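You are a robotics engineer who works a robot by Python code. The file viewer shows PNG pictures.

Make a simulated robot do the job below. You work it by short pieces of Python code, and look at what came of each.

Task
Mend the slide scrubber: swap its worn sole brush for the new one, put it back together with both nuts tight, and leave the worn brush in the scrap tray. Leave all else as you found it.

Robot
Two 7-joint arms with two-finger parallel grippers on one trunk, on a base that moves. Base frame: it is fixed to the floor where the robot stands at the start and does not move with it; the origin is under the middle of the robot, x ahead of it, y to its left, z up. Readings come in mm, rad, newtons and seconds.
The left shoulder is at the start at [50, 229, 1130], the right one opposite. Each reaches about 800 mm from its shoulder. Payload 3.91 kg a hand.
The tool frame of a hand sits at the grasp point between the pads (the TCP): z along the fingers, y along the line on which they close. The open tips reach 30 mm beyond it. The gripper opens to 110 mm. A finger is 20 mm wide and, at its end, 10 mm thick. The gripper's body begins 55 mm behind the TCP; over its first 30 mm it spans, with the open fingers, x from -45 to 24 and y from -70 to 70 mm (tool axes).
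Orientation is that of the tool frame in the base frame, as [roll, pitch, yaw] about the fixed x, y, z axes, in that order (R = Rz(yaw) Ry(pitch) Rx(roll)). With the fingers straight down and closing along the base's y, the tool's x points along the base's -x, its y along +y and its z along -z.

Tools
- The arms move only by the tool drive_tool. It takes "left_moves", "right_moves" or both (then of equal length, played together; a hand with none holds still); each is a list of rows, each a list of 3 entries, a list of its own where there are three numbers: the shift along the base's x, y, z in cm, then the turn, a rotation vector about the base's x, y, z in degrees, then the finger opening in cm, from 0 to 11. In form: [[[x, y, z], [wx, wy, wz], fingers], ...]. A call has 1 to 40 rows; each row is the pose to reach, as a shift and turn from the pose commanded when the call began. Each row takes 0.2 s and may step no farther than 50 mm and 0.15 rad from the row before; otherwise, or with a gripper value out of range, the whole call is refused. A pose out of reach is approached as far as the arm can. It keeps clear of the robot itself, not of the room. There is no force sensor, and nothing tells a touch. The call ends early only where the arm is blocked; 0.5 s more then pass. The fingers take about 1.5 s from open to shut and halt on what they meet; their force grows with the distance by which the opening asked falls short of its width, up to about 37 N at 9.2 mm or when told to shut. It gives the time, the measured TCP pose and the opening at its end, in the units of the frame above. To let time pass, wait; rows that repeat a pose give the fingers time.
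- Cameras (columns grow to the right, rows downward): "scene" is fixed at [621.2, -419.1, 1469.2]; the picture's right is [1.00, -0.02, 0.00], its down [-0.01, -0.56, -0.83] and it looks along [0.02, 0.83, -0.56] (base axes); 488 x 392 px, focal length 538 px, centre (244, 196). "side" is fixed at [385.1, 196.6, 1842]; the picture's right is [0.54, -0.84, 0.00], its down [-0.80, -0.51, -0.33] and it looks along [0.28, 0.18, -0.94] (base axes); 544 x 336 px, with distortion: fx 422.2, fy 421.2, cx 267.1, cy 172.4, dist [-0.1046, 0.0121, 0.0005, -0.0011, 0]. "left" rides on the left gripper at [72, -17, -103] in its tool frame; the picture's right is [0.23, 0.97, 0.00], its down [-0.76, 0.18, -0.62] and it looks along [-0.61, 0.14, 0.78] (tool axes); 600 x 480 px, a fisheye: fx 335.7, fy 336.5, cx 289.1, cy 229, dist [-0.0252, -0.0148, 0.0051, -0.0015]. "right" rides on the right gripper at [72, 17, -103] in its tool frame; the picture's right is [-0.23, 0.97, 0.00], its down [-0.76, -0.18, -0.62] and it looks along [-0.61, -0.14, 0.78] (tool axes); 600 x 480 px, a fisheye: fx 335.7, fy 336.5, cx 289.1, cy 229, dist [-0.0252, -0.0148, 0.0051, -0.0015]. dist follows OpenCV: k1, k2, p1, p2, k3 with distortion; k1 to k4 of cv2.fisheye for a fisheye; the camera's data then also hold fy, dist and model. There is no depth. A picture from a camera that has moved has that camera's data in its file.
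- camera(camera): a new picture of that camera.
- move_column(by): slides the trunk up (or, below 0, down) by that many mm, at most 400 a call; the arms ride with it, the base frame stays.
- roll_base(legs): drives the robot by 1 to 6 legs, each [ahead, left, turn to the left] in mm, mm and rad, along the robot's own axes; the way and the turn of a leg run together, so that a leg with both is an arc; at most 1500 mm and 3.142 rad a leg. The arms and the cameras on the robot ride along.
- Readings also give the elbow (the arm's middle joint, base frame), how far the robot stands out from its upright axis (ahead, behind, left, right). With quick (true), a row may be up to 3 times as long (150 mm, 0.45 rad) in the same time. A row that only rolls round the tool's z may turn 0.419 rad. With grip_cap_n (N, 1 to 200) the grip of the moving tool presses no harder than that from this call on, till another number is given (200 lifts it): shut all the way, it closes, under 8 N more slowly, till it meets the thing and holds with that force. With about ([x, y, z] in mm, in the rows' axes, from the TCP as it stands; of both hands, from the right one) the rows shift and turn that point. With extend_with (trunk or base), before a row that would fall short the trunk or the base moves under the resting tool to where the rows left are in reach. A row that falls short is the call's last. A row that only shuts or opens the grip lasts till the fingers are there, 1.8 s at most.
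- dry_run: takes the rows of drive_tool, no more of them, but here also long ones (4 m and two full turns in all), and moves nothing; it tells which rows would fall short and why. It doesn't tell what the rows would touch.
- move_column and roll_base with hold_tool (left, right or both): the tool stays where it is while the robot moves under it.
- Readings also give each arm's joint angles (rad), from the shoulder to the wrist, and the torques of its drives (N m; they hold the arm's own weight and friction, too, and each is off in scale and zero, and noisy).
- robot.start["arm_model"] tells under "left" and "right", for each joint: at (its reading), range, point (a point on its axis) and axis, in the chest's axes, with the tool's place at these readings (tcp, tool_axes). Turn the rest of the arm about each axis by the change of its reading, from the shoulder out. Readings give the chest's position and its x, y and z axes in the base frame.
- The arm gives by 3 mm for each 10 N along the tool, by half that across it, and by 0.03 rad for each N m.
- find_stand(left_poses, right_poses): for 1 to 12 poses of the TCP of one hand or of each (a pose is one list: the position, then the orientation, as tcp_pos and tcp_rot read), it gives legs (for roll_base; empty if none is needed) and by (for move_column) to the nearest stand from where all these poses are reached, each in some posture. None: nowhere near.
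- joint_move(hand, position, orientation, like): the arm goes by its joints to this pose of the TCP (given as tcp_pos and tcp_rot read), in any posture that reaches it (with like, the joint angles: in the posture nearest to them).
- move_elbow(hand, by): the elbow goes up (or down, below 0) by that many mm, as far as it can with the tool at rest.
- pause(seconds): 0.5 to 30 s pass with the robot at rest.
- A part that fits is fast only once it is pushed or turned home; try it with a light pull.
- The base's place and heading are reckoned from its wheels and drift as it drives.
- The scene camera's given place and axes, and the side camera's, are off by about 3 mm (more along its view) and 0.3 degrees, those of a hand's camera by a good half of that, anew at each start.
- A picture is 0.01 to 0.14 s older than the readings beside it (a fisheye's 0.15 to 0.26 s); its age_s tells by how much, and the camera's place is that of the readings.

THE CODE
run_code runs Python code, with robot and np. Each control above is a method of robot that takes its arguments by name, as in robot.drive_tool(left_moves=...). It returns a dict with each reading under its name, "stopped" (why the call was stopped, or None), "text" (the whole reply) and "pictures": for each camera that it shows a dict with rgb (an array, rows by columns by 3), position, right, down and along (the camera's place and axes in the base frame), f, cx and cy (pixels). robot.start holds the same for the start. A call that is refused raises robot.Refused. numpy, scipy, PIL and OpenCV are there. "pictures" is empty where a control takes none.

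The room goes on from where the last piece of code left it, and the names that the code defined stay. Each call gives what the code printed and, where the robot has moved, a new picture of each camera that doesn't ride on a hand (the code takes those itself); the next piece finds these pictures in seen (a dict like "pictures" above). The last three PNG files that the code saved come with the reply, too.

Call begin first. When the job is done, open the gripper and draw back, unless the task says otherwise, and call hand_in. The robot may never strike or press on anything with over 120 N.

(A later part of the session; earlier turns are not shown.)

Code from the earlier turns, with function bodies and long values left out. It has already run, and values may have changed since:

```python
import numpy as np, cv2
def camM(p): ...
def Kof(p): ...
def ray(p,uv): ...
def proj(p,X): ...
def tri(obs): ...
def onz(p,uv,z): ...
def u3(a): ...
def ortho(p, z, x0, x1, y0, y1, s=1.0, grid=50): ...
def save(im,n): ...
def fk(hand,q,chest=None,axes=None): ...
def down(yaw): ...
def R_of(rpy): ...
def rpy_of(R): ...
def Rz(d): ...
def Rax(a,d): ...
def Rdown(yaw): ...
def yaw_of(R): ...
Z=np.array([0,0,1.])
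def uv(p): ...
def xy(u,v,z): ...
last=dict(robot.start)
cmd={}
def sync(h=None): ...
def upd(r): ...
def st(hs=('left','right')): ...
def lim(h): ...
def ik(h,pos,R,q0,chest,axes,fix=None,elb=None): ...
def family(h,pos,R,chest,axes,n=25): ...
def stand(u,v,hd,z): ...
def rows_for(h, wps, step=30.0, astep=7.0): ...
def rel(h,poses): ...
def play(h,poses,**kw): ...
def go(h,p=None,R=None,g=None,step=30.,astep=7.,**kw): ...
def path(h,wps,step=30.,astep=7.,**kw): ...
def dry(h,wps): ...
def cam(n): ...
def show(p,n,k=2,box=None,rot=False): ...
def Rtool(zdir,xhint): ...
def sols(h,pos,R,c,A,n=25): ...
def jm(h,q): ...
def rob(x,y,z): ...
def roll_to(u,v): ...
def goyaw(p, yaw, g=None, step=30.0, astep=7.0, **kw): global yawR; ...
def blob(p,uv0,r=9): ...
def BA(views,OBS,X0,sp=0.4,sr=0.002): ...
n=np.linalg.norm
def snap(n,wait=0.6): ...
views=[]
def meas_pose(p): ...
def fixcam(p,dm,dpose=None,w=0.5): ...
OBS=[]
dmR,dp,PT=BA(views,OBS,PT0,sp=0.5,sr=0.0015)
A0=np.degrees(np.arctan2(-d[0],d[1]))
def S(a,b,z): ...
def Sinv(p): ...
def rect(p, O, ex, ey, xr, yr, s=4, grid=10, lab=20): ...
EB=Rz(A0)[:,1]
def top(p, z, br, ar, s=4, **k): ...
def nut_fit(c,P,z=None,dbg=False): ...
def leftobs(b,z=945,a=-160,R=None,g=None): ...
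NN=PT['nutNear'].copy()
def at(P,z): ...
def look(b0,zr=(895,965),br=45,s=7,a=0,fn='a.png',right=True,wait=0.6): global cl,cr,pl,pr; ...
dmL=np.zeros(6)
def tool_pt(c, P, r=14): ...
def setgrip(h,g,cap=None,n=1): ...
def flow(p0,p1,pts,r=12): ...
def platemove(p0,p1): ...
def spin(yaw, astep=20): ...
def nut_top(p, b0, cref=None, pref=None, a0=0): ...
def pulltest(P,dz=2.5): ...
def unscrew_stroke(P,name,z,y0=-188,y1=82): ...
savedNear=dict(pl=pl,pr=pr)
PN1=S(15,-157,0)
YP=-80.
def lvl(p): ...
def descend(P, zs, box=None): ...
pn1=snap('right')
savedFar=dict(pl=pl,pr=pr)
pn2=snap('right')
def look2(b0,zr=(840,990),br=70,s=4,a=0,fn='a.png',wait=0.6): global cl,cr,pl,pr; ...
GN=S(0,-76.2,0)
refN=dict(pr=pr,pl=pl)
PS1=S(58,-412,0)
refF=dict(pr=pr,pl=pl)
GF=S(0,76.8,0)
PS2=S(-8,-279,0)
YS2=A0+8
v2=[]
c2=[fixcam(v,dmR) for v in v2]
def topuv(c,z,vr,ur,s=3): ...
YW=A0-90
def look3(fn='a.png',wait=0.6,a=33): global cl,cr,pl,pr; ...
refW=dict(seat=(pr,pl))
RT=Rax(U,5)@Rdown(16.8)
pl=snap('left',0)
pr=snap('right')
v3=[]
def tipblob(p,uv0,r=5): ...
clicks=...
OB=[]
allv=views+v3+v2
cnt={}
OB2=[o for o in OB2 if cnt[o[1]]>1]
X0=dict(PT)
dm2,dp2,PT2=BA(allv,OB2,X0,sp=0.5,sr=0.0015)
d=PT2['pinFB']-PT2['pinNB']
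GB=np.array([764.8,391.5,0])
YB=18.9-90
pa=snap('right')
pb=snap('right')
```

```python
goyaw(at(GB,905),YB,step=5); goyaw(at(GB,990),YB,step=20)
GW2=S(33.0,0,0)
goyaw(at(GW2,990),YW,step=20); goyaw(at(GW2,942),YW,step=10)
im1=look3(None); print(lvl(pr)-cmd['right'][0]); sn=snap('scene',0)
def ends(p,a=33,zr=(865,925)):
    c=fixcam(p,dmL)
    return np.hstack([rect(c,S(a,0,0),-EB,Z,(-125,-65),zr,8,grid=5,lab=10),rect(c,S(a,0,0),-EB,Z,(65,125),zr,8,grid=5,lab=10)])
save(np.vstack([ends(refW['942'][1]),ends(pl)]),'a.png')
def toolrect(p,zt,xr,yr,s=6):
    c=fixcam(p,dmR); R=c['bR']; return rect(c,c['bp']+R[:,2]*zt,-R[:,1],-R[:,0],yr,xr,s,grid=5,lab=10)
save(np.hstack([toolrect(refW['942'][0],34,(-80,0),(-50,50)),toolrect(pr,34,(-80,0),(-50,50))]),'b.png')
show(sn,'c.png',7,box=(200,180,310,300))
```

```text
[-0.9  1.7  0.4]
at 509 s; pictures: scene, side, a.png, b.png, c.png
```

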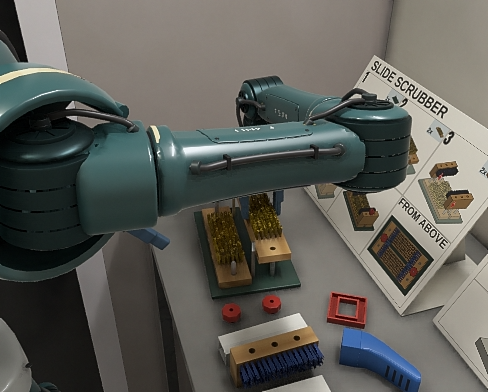

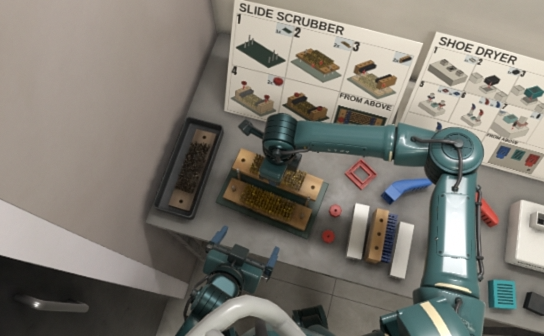

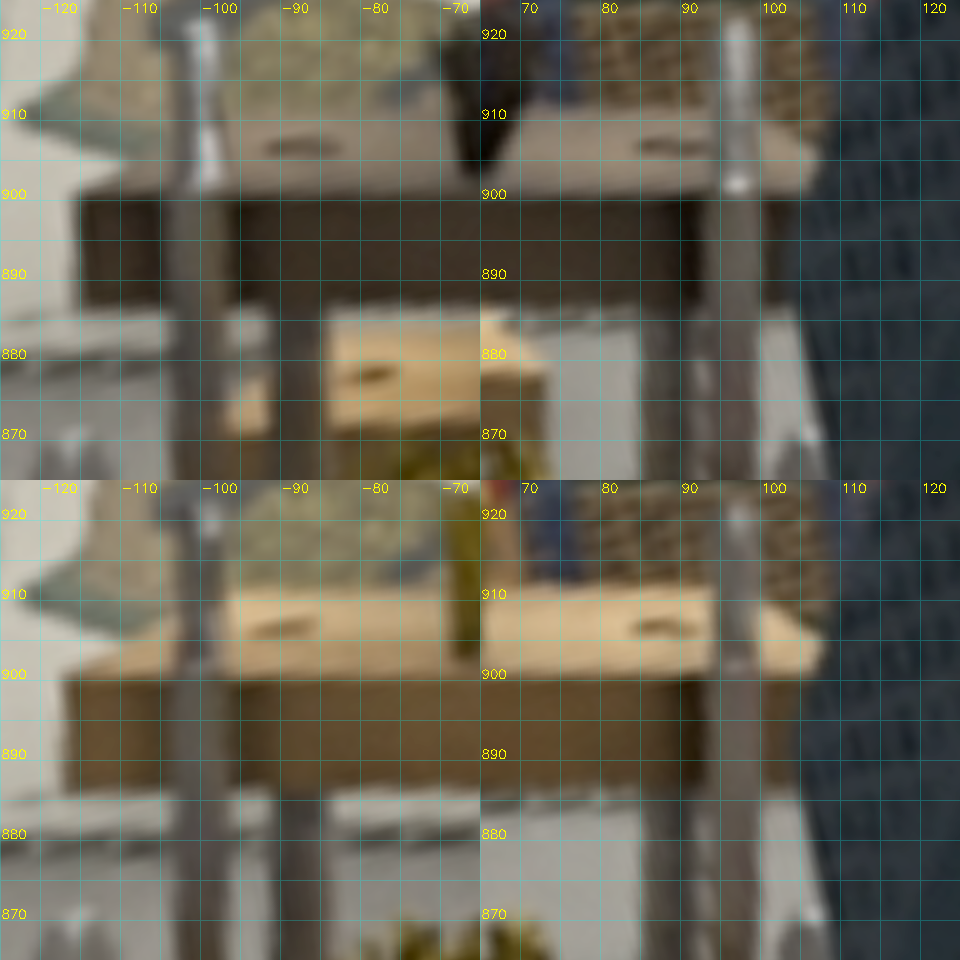

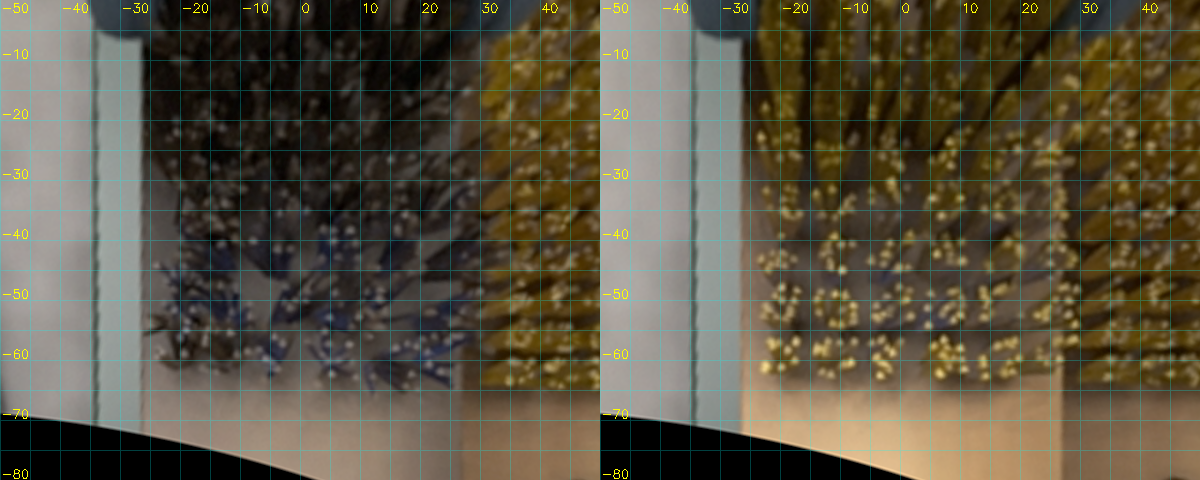

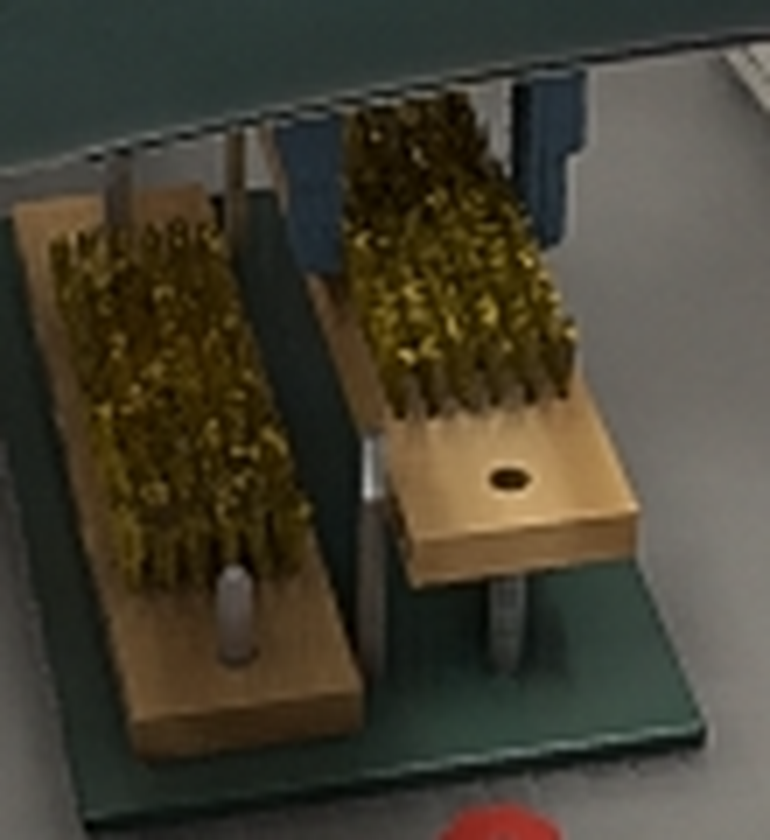

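```python
GW2=S(33.0,-1.5,0)
goyaw(at(GW2,942),YW); pl0=snap('left')
ims=[]
for z in (937,932,926,918):
    goyaw(at(GW2,z),YW,step=2.5); p=snap('right',0.5); d=lvl(p)-cmd['right'][0]; print(z,d,last['right_joint torques'][:4])
    if d[2]>2.5: break
pl=snap('left',0); sn=snap('scene',0); platemove(pl0,pl)
save(np.vstack([ends(pl0),ends(pl,zr=(850,910))]),'a.png'); show(sn,'c.png',6,box=(200,180,310,300))
```

```text
937 [-1.1  0.6 -0.2] [19.82, -0.17, 5.65, 0.48]
932 [-1.6  1.1 -0.1] [19.91, -0.63, 5.6, 0.6]
926 [-0.8  0.5 -1. ] [19.47, -0.59, 5.4, 0.64]
918 [-0.7  0.3 -0.7] [19.33, -0.07, 5.45, 0.76]
plate px shifts [[0.0, 0.1], [0.2, 0.2], [-32.9, 35.7], [-21.4, -3.6], [-0.0, -0.1]]
at 516 s; pictures: scene, side, a.png, c.png
```

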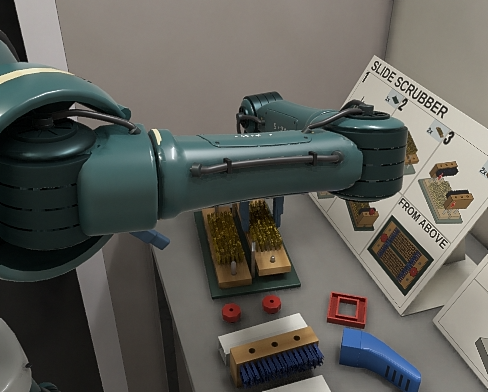

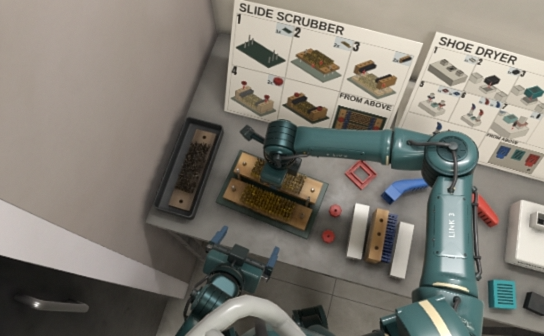

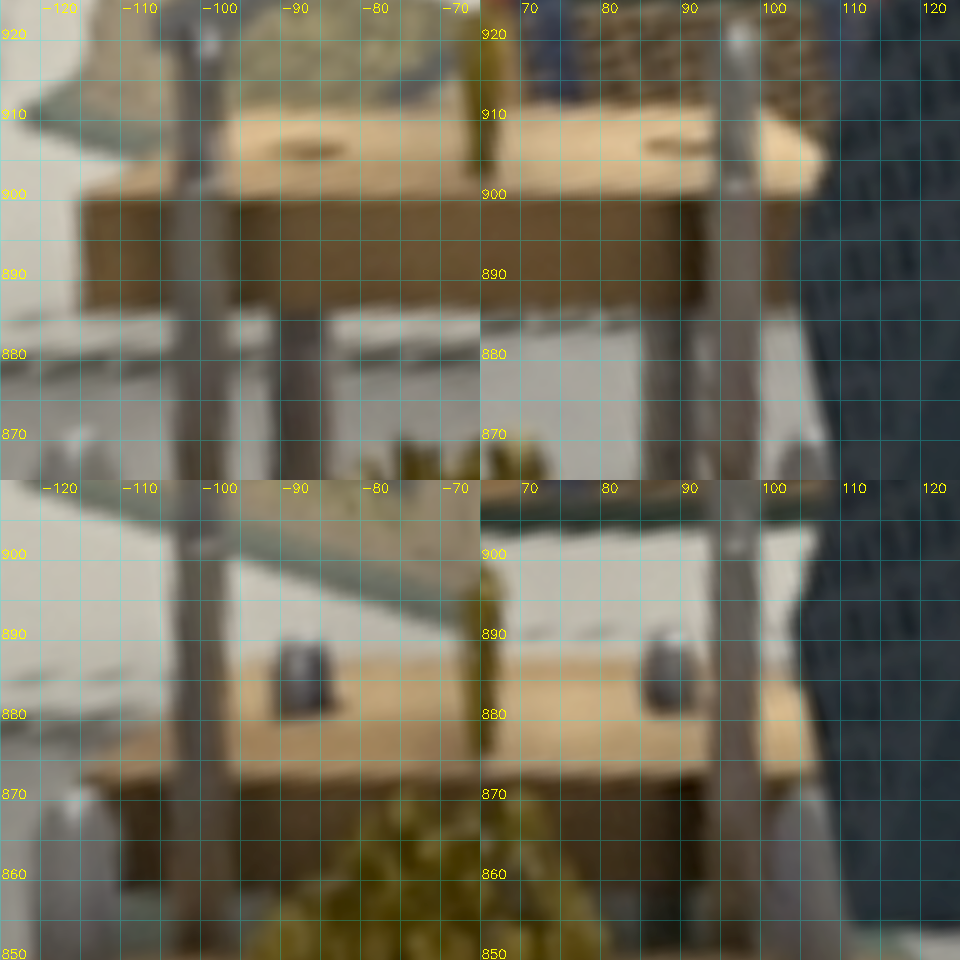

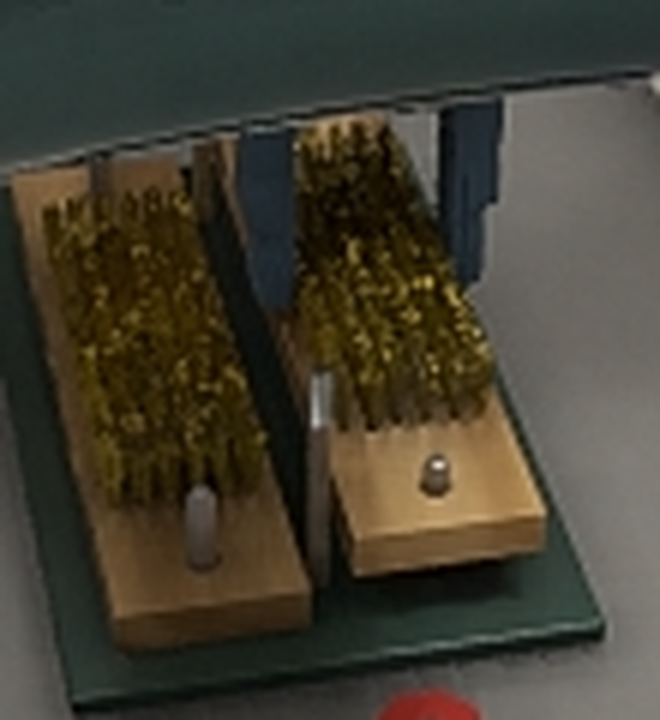

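```python
GW2=S(33.0,-1.1,0)
for z in (908,902,899.5,897.5):
    goyaw(at(GW2,z),YW,step=3); p=snap('right',0.5); d=lvl(p)-cmd['right'][0]; print(z,d,last['right_joint torques'][:4])
goyaw(at(GW2,899.5),YW); setgrip('right',5.5)
goyaw(at(GW2,930),YW,step=8); goyaw(at(GW2,1010),YW)
goyaw(S(40,0,1010),A0); p=snap('right'); c=fixcam(p,dmR)
pl=snap('left',0); sn=snap('scene',0); platemove(pl0,pl)
save(top(c,866,(-130,130),(-70,80),5),'a.png'); show(sn,'c.png',6,box=(190,180,310,305))
```

```text
908 [-0.4 -0.1 -0. ] [19.8, -0.47, 5.23, 0.6]
902 [-0.7  0.7 -0.3] [19.94, -0.16, 5.62, 0.91]
899.5 [-1.2  1.4  1.1] [19.14, -0.65, 4.96, 0.57]
897.5 [-1.2  1.4  3.1] [16.99, -0.4, 3.8, 0.77]
plate px shifts [[0.8, 0.3], [-1.4, -1.0], [-21.9, 10.8], [-14.1, 12.0], [-0.0, -0.3]]
at 527 s; pictures: scene, side, a.png, c.png
```

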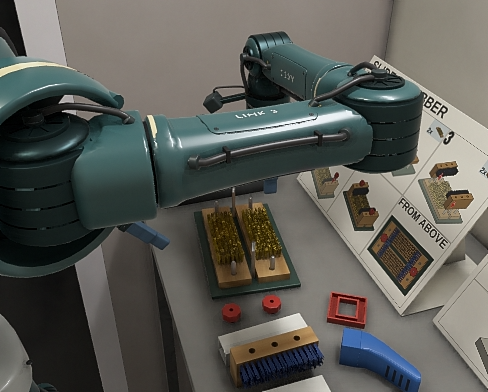

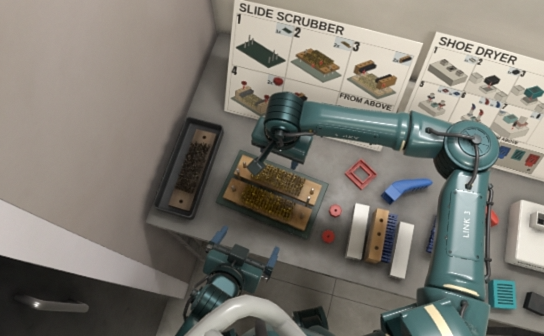

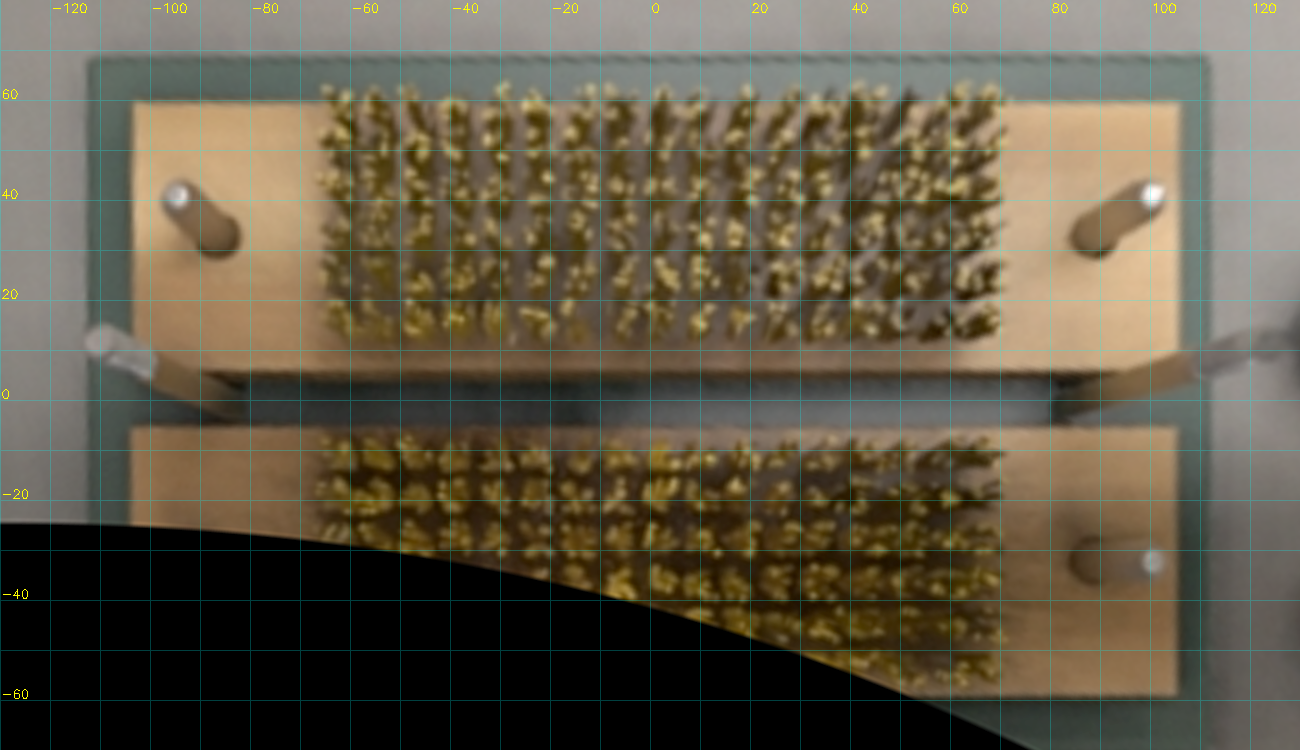

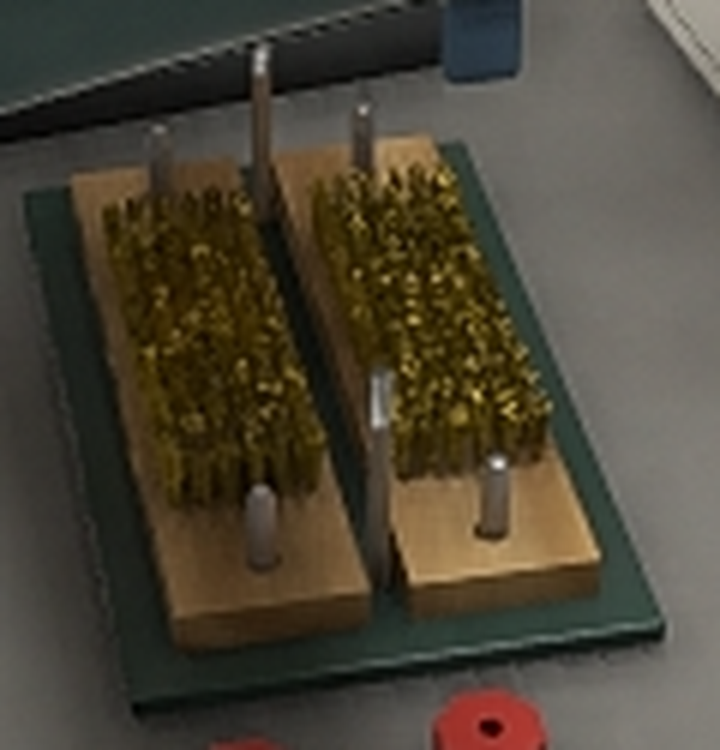

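```python
def holes_in_tool(p,b):
    # the three holes of a held side brush, on the plane 10 mm beyond the TCP, in tool axes
    c=fixcam(p,dmR); R=c['bR']; out=[]
    for x in (-32.8,0,32.8):
        P=c['bp']+R@np.array([x,b,10.]); q,dia=blob(c,proj(c,P),r=19 if x>0 else 16)
        d=R.T@ray(c,q); o=R.T@(c['position']-c['bp']); out.append(o+d*(10-o[2])/d[2])
    return np.array(out)
hF0=holes_in_tool(refF['993'][0],11); print(hF0.round(2).tolist())
goyaw(at(PS2,1010),YS2,g=6.0); goyaw(at(PS2,935),YS2,step=20); goyaw(at(PS2,902.3),YS2,step=6)
p=snap('right'); print(holes_in_tool(p,11).round(2).tolist())
setgrip('right',0,cap=30,n=3)
goyaw(at(PS2,915),YS2,step=4); goyaw(at(PS2,945),YS2,step=10); goyaw(at(PS2,1015),YS2)
leftobs(20); upd(robot.move_elbow(hand='left',by=-20)); print(uv(last['left_elbow']))
goyaw(at(GF,1015),A0); goyaw(at(GF,993),A0,step=8)
im=look2(75,fn=None); hF1=holes_in_tool(pr,11); print(hF1.round(2).tolist(),last['right_opening'],lvl(pr)-cmd['right'][0])
def cmp(ref,b0,zr=(870,950),a=0):
    A=[rect(fixcam(q,dmL),S(a,0,0),-EB,Z,(-b0-50,-b0+40),zr,6,grid=5,lab=10) for q in (ref[1],pl)]
    B=[cv2.resize(q['rgb'][:270,120:480][::-1,::-1],(640,480),interpolation=cv2.INTER_CUBIC) for q in (ref[0],pr)]
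    return np.vstack([np.hstack([A[i],B[i]]) for i in (0,1)])
save(cmp(refF['993'],87.5),'a.png')
```

```text
[[-33.76, 11.17, 10.0], [-0.97, 11.22, 10.0], [31.55, 11.22, 10.0]]
[[-33.81, 12.2, 10.0], [-1.09, 12.11, 10.0], [31.28, 12.1, 10.0]]
left elbow [172.4 299.2 930.5] [0.0, 0.283, -0.78, 2.361, 0.042, -1.382, 0.232]
[164.6 268.4 926.8]
[[-33.64, 11.34, 10.0], [-0.94, 11.31, 10.0], [31.47, 11.27, 10.0]] 50.4 [-1.2 -0.8 -0.4]
at 544 s; pictures: scene, side, a.png
```

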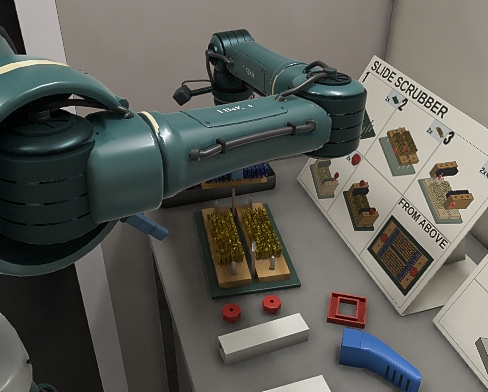

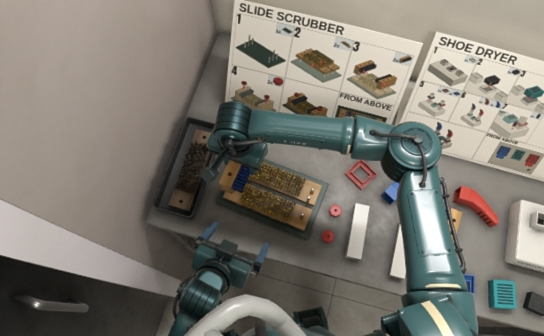

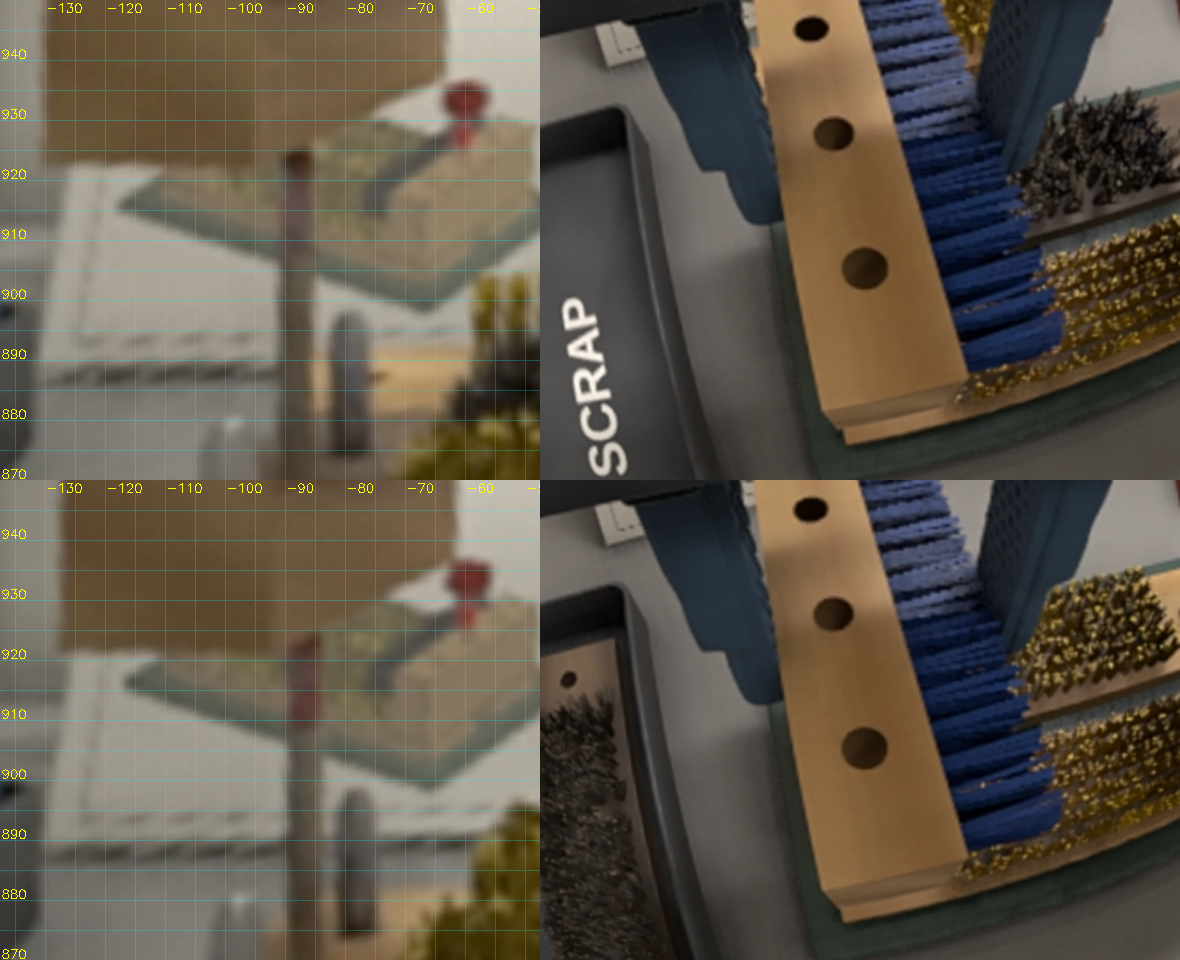

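```python
def lower(P,yaw,zs,step=2.5,tol=2.5):
    for z in zs:
        goyaw(at(P,z),yaw,step=step); p=snap('right',0.5); d=lvl(p)-cmd['right'][0]; print(z,d,last['right_joint torques'][:4])
        if d[2]>tol: print('held up'); return False
    return True
GF2=S(0,77.3,0); pl0=pl
goyaw(at(GF2,993),A0)
ok=lower(GF2,A0,(988,984,975))
if ok: ok=lower(GF2,A0,(965,955,949,944,937),step=3.5)
look2(75); platemove(pl0,pl); print(holes_in_tool(pr,11).round(2).tolist())
```

```text
988 [-0.9 -0.3  0. ] [21.65, -0.7, 5.49, 0.34]
984 [-1.1 -0.4 -1.3] [21.21, -0.64, 5.69, 0.74]
975 [-1.8 -1.1 -0.9] [20.87, -0.77, 5.5, 0.97]
965 [-0.7 -1.  -0.5] [21.44, -0.27, 5.36, 0.96]
955 [-0.9 -0.5 -1.2] [21.08, -0.65, 5.49, 1.02]
949 [-0.9 -0.7  0.1] [20.8, 0.15, 5.04, -0.31]
944 [-1.1 -1.3 -0.3] [21.52, -0.34, 5.76, 0.19]
937 [-1.3 -0.5  1.3] [21.47, -0.88, 5.49, 0.32]
plate px shifts [[-0.2, -0.2], [0.6, -0.2], [-26.3, 57.2], [0.3, -0.3], [0.1, -0.1]]
[[-33.63, 11.32, 10.0], [-0.86, 11.39, 10.0], [31.44, 11.23, 10.0]]
at 555 s; pictures: scene, side, a.png
```

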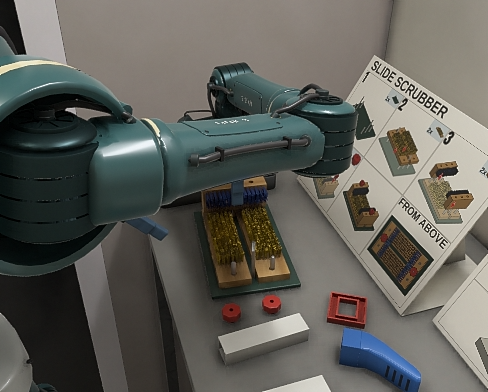

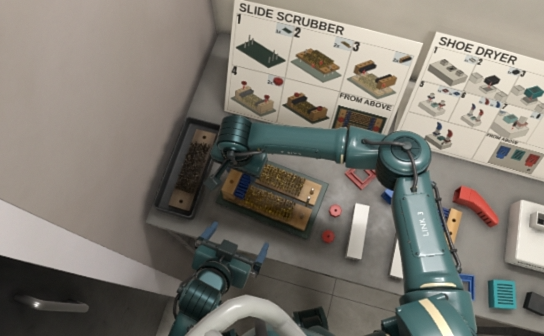

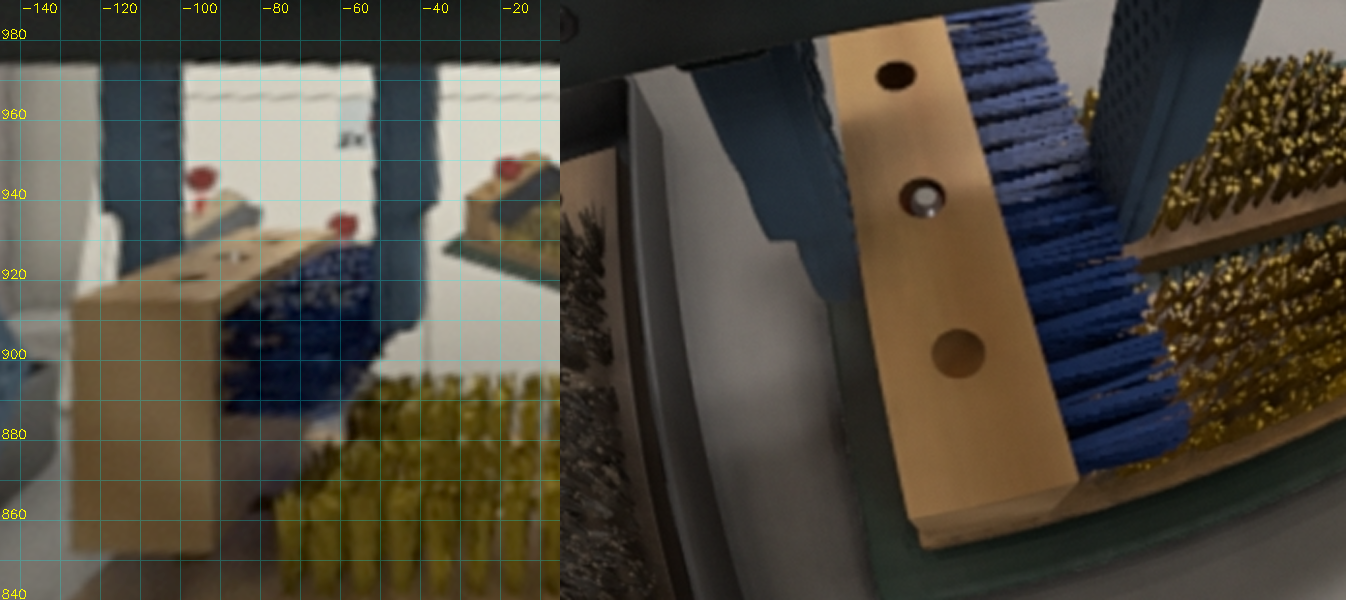

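```python
GF2=S(0,76.8,0)
lower(GF2,A0,(930,926,923.5),step=3,tol=9)
goyaw(at(GF2,925.3),A0); setgrip('right',6.8)
im0=look2(75,fn=None)
goyaw(at(GF2,975),A0,step=10); goyaw(at(GF2,1020),A0)
hN0=holes_in_tool(refN['993'][0],-11); print(hN0.round(2).tolist())
leftobs(-40)
goyaw(at(PS1,1020),A0); goyaw(at(PS1,940),A0,step=20); goyaw(at(PS1,902.3),A0,step=6)
p=snap('right'); print(holes_in_tool(p,-11).round(2).tolist())
setgrip('right',0,cap=30,n=3)
goyaw(at(PS1,915),A0,step=4); goyaw(at(PS1,1015),A0,step=20)
goyaw(at(GN,1015),A0); goyaw(at(GN,993),A0,step=8)
im=look2(-75,fn=None); hN1=holes_in_tool(pr,-11); print(hN1.round(2).tolist(),last['right_opening'],lvl(pr)-cmd['right'][0])
save(im0,'b.png'); save(cmp(refN['993'],-92.5),'a.png')
```

```text
930 [-1.5 -0.3  0.1] [21.02, -0.56, 4.94, 1.03]
926 [-0.8 -0.5 -0.1] [21.33, 0.04, 4.93, -0.41]
923.5 [-0.9 -0.6  2.3] [18.2, 0.14, 3.44, -0.83]
[[-32.28, -11.77, 10.0], [0.78, -11.73, 10.0], [33.53, -11.59, 10.0]]
left elbow [201.  300.7 927.1] [0.098, 0.248, -1.063, 2.334, -0.136, -1.449, 0.456]
[[-31.78, -12.2, 10.0], [0.75, -12.09, 10.0], [33.38, -11.95, 10.0]]
[[-31.8, -11.49, 10.0], [1.01, -11.48, 10.0], [33.48, -11.33, 10.0]] 50.4 [-1.3  0.1 -0.4]
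at 580 s; pictures: scene, side, b.png, a.png
```

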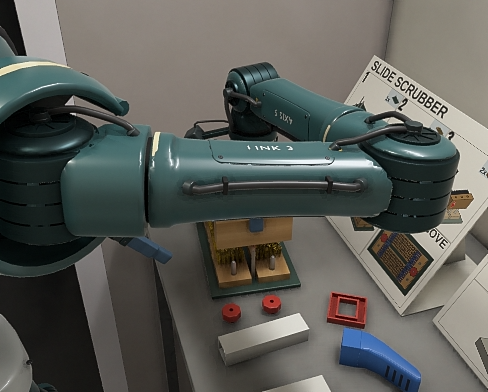

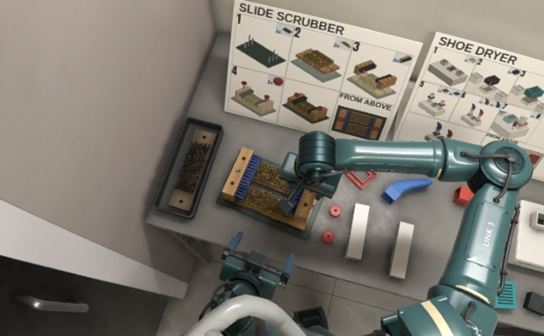

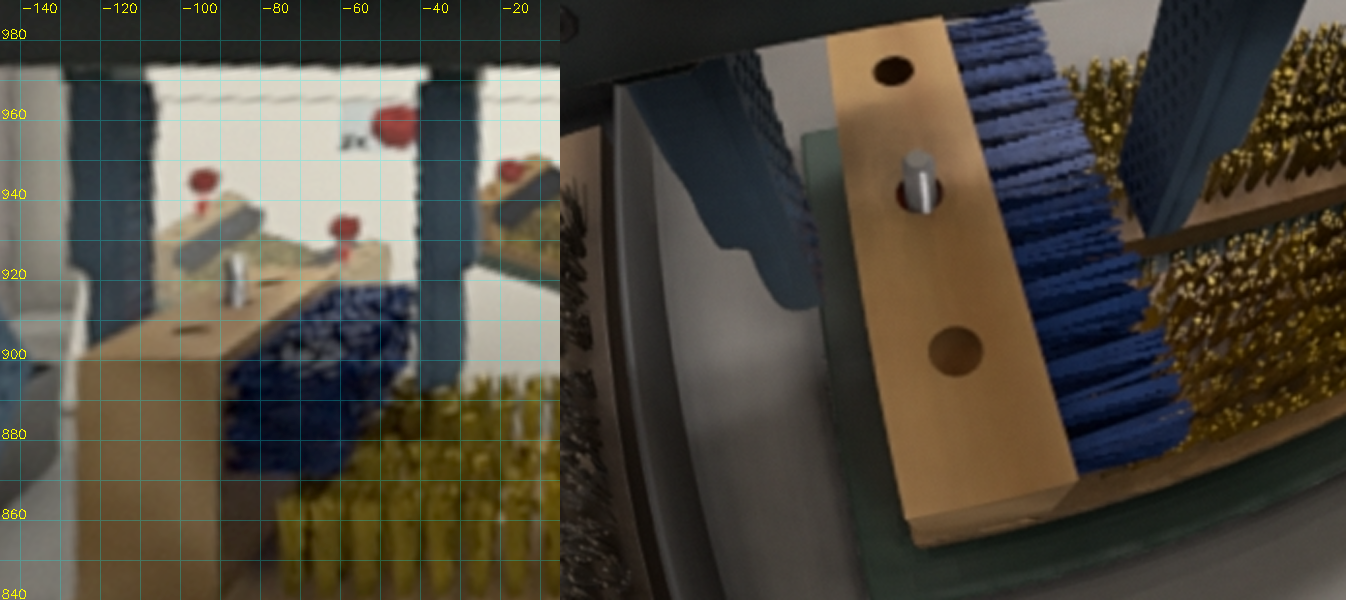

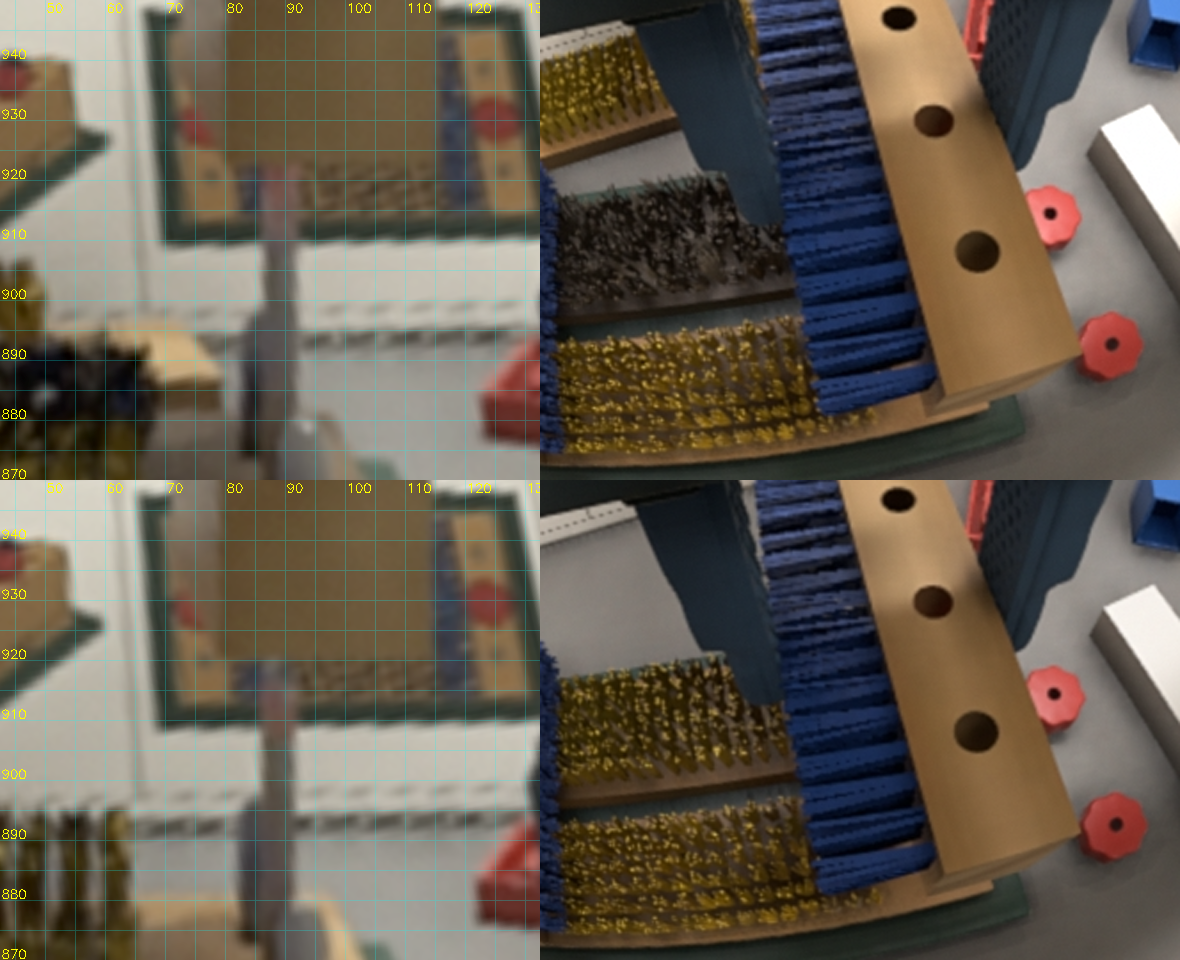

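```python
GN2=S(0,-77.2,0); pl0=pl
goyaw(at(GN2,993),A0)
ok=lower(GN2,A0,(988,984,975))
if ok: ok=lower(GN2,A0,(965,955,949,944,937),step=3.5)
look2(-75); platemove(pl0,pl); print(holes_in_tool(pr,-11).round(2).tolist())
```

```text
988 [-0.9 -0.   0.2] [16.59, -0.64, 5.16, 0.69]
984 [-1.1 -0.9  1. ] [16.36, -0.38, 5.3, 1.18]
975 [-2.3 -0.8  0.5] [16.97, -0.16, 5.43, 1.04]
965 [-2.1 -0.6  0.4] [16.34, -0.04, 5.1, 1.32]
955 [-0.9 -1.  -0.9] [16.16, 0.25, 5.08, 1.63]
949 [-0.3 -0.4 -0.2] [15.98, -0.15, 5.02, 1.42]
944 [ 0.1  0.2 -0.2] [16.76, -0.42, 5.05, 1.55]
937 [-0.1 -0.1  0.1] [16.54, 0.12, 5.2, 1.49]
plate px shifts [[-0.0, -0.0], [-0.9, 0.7], [0.0, 0.1], [-36.0, 37.8], [0.1, -1.0]]
[[-31.78, -11.49, 10.0], [-0.39, -11.32, 10.0], [33.45, -11.37, 10.0]]
at 592 s; pictures: scene, side, a.png
```

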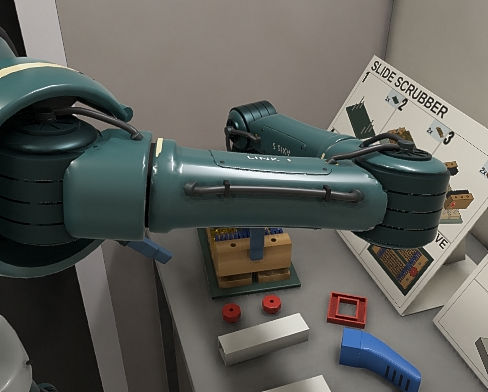

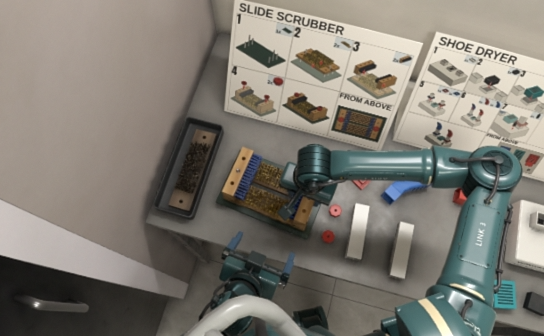

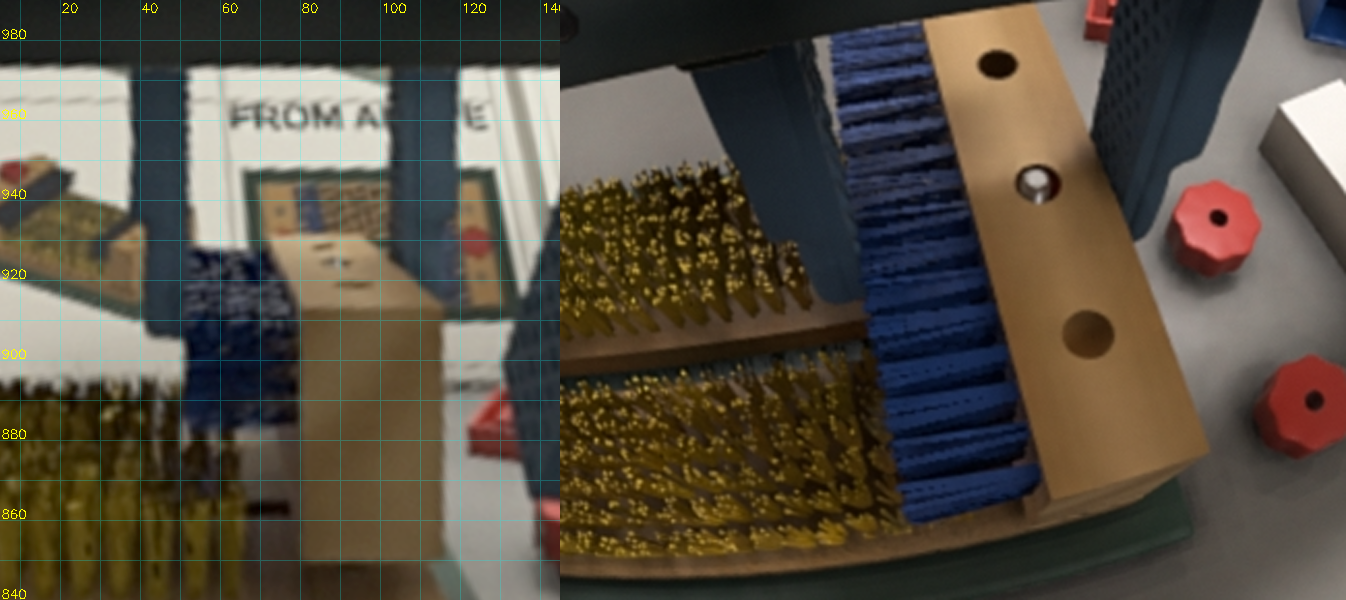

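```python
GN2=S(0,-76.6,0)
lower(GN2,A0,(930,926,923.5),step=3,tol=9)
goyaw(at(GN2,925.3),A0); setgrip('right',6.8)
im0=look2(-75,fn=None); save(im0,'b.png')
goyaw(at(GN2,975),A0,step=10); goyaw(at(GN2,1000),A0)
def nut_in_tool(p):
    c=fixcam(p,dmR); R=c['bR']; P=c['bp']+R@np.array([0,0,15.5]); q,dia=blob(c,proj(c,P),r=14)
    d=R.T@ray(c,q); o=R.T@(c['position']-c['bp']); return (o+d*(15.5-o[2])/d[2])[:2].round(2).tolist(),round(dia,1)
print('ref',nut_in_tool(savedNear['pr']),nut_in_tool(savedFar['pr']),'parked',nut_in_tool(pn1),nut_in_tool(pn2))
goyaw(at(PN1,1000),YP,g=4.6); goyaw(at(PN1,900),YP,step=20); goyaw(at(PN1,877),YP,step=6)
print('before',nut_in_tool(snap('right')))
setgrip('right',0,cap=200,n=2); print('gripped',nut_in_tool(snap('right')),last['right_opening'])
goyaw(at(PN1,890),YP,step=5); goyaw(at(PN1,995),YP); goyaw(at(NN,995),-188); goyaw(at(NN,980),-188,step=5)
im1=look(-87.5,fn=None); print('held',nut_in_tool(pr),lvl(pr)-cmd['right'][0])
def cmpn(ref,b0):
    A=[rect(fixcam(q,dmL),S(0,0,0),-EB,Z,(-b0-30,-b0+30),(905,965),8,grid=5,lab=10) for q in (ref['pl'],pl)]
    B=[cv2.resize(q['rgb'][60:220,200:400][::-1,::-1],(600,480),interpolation=cv2.INTER_CUBIC) for q in (ref['pr'],pr)]
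    return np.vstack([np.hstack([A[i],B[i]]) for i in (0,1)])
save(cmpn(savedNear,-87.5),'a.png')
```

```text
930 [-0.2 -0.5  0.4] [16.52, -0.01, 5.16, 1.67]
926 [-0.1  0.3  0.6] [15.67, 0.06, 4.59, 1.55]
923.5 [-0.1  0.3  3.1] [14.23, 0.03, 3.81, 1.17]
ref ([-0.27, 0.04], np.float64(14.0)) ([0.64, -0.12], np.float64(14.0)) parked ([-0.58, -0.12], np.float64(13.6)) ([0.14, -1.12], np.float64(13.8))
before ([-0.64, 0.57], np.float64(13.5))
gripped ([-0.58, 0.01], np.float64(12.9)) 26.8
held ([-0.79, -0.03], np.float64(13.9)) [-0.5 -0.7 -0.7]
at 614 s; pictures: scene, side, b.png, a.png
```

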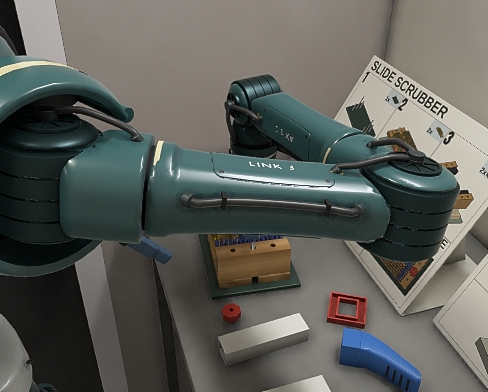

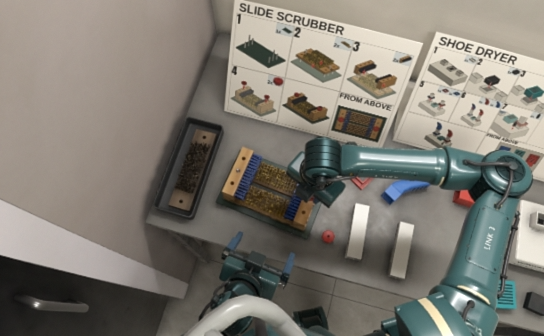

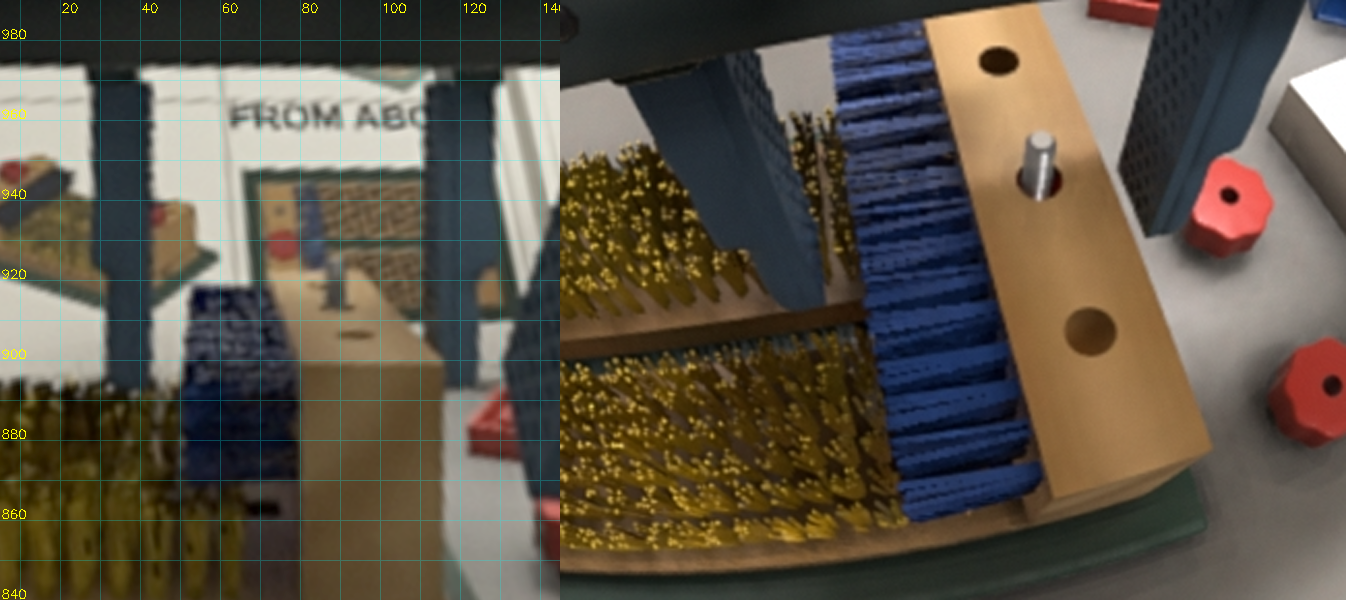

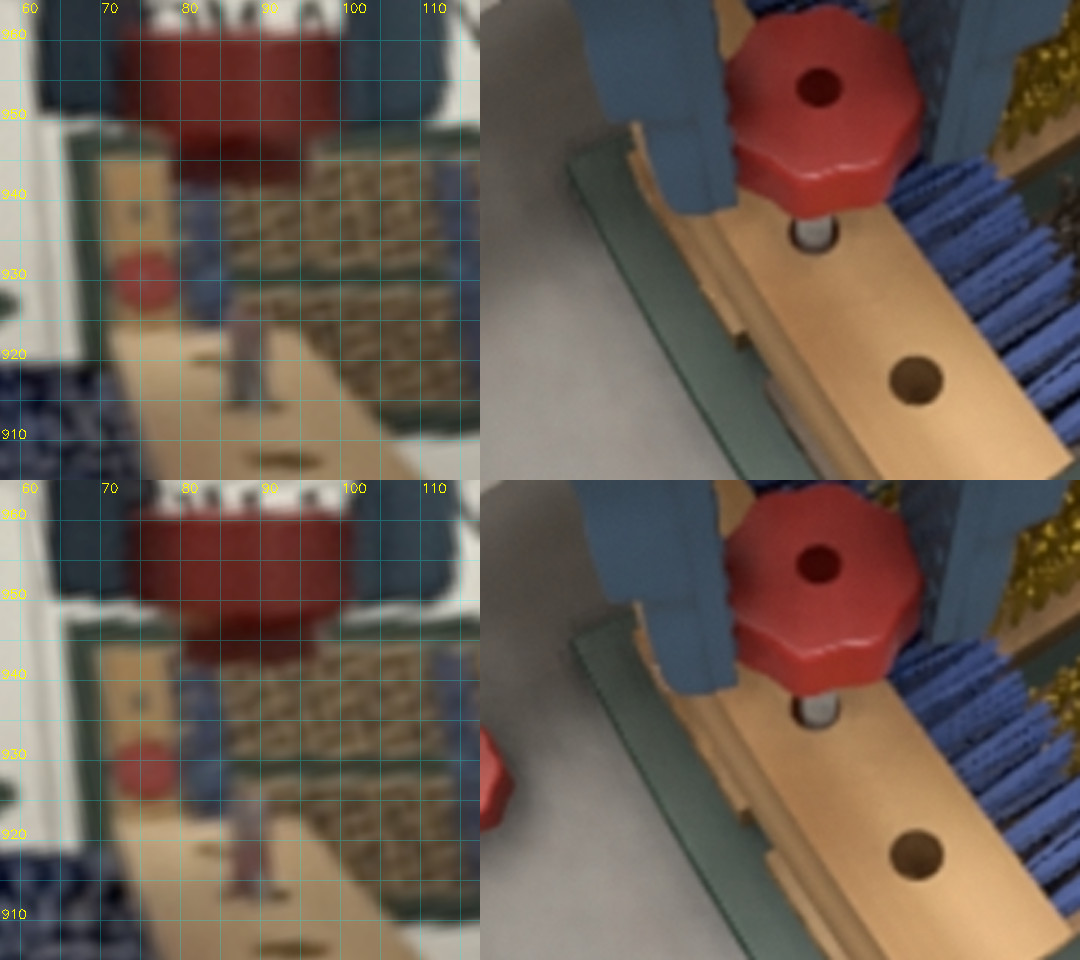

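```python
pl0=pl
ok=lower(NN,-188,(967,963,960,957,954.7,953.5),step=2,tol=2.5)
look(-87.5); platemove(pl0,pl); print(nut_in_tool(pr))
```

```text
967 [-1.1 -0.2  0.1] [15.74, 0.31, 4.89, 1.65]
963 [-0.  -0.8 -0.3] [15.37, 0.3, 5.13, 1.42]
960 [ 0.5 -0.   0.2] [15.09, -0.36, 4.86, 1.94]
957 [-0.4 -0.4  1.3] [15.17, 0.6, 4.79, 1.9]
954.7 [ 1.2 -0.7 -0.2] [14.96, -0.53, 4.84, 2.81]
953.5 [ 1.2 -0.7  1. ] [14.19, -0.94, 4.14, 2.33]
plate px shifts [[-0.4, -0.2], [0.7, -0.1], [0.3, 0.1], [0.1, 0.5], [0.3, 0.2]]
([-0.7, 0.01], np.float64(13.9))
at 622 s; pictures: scene, side, a.png
```

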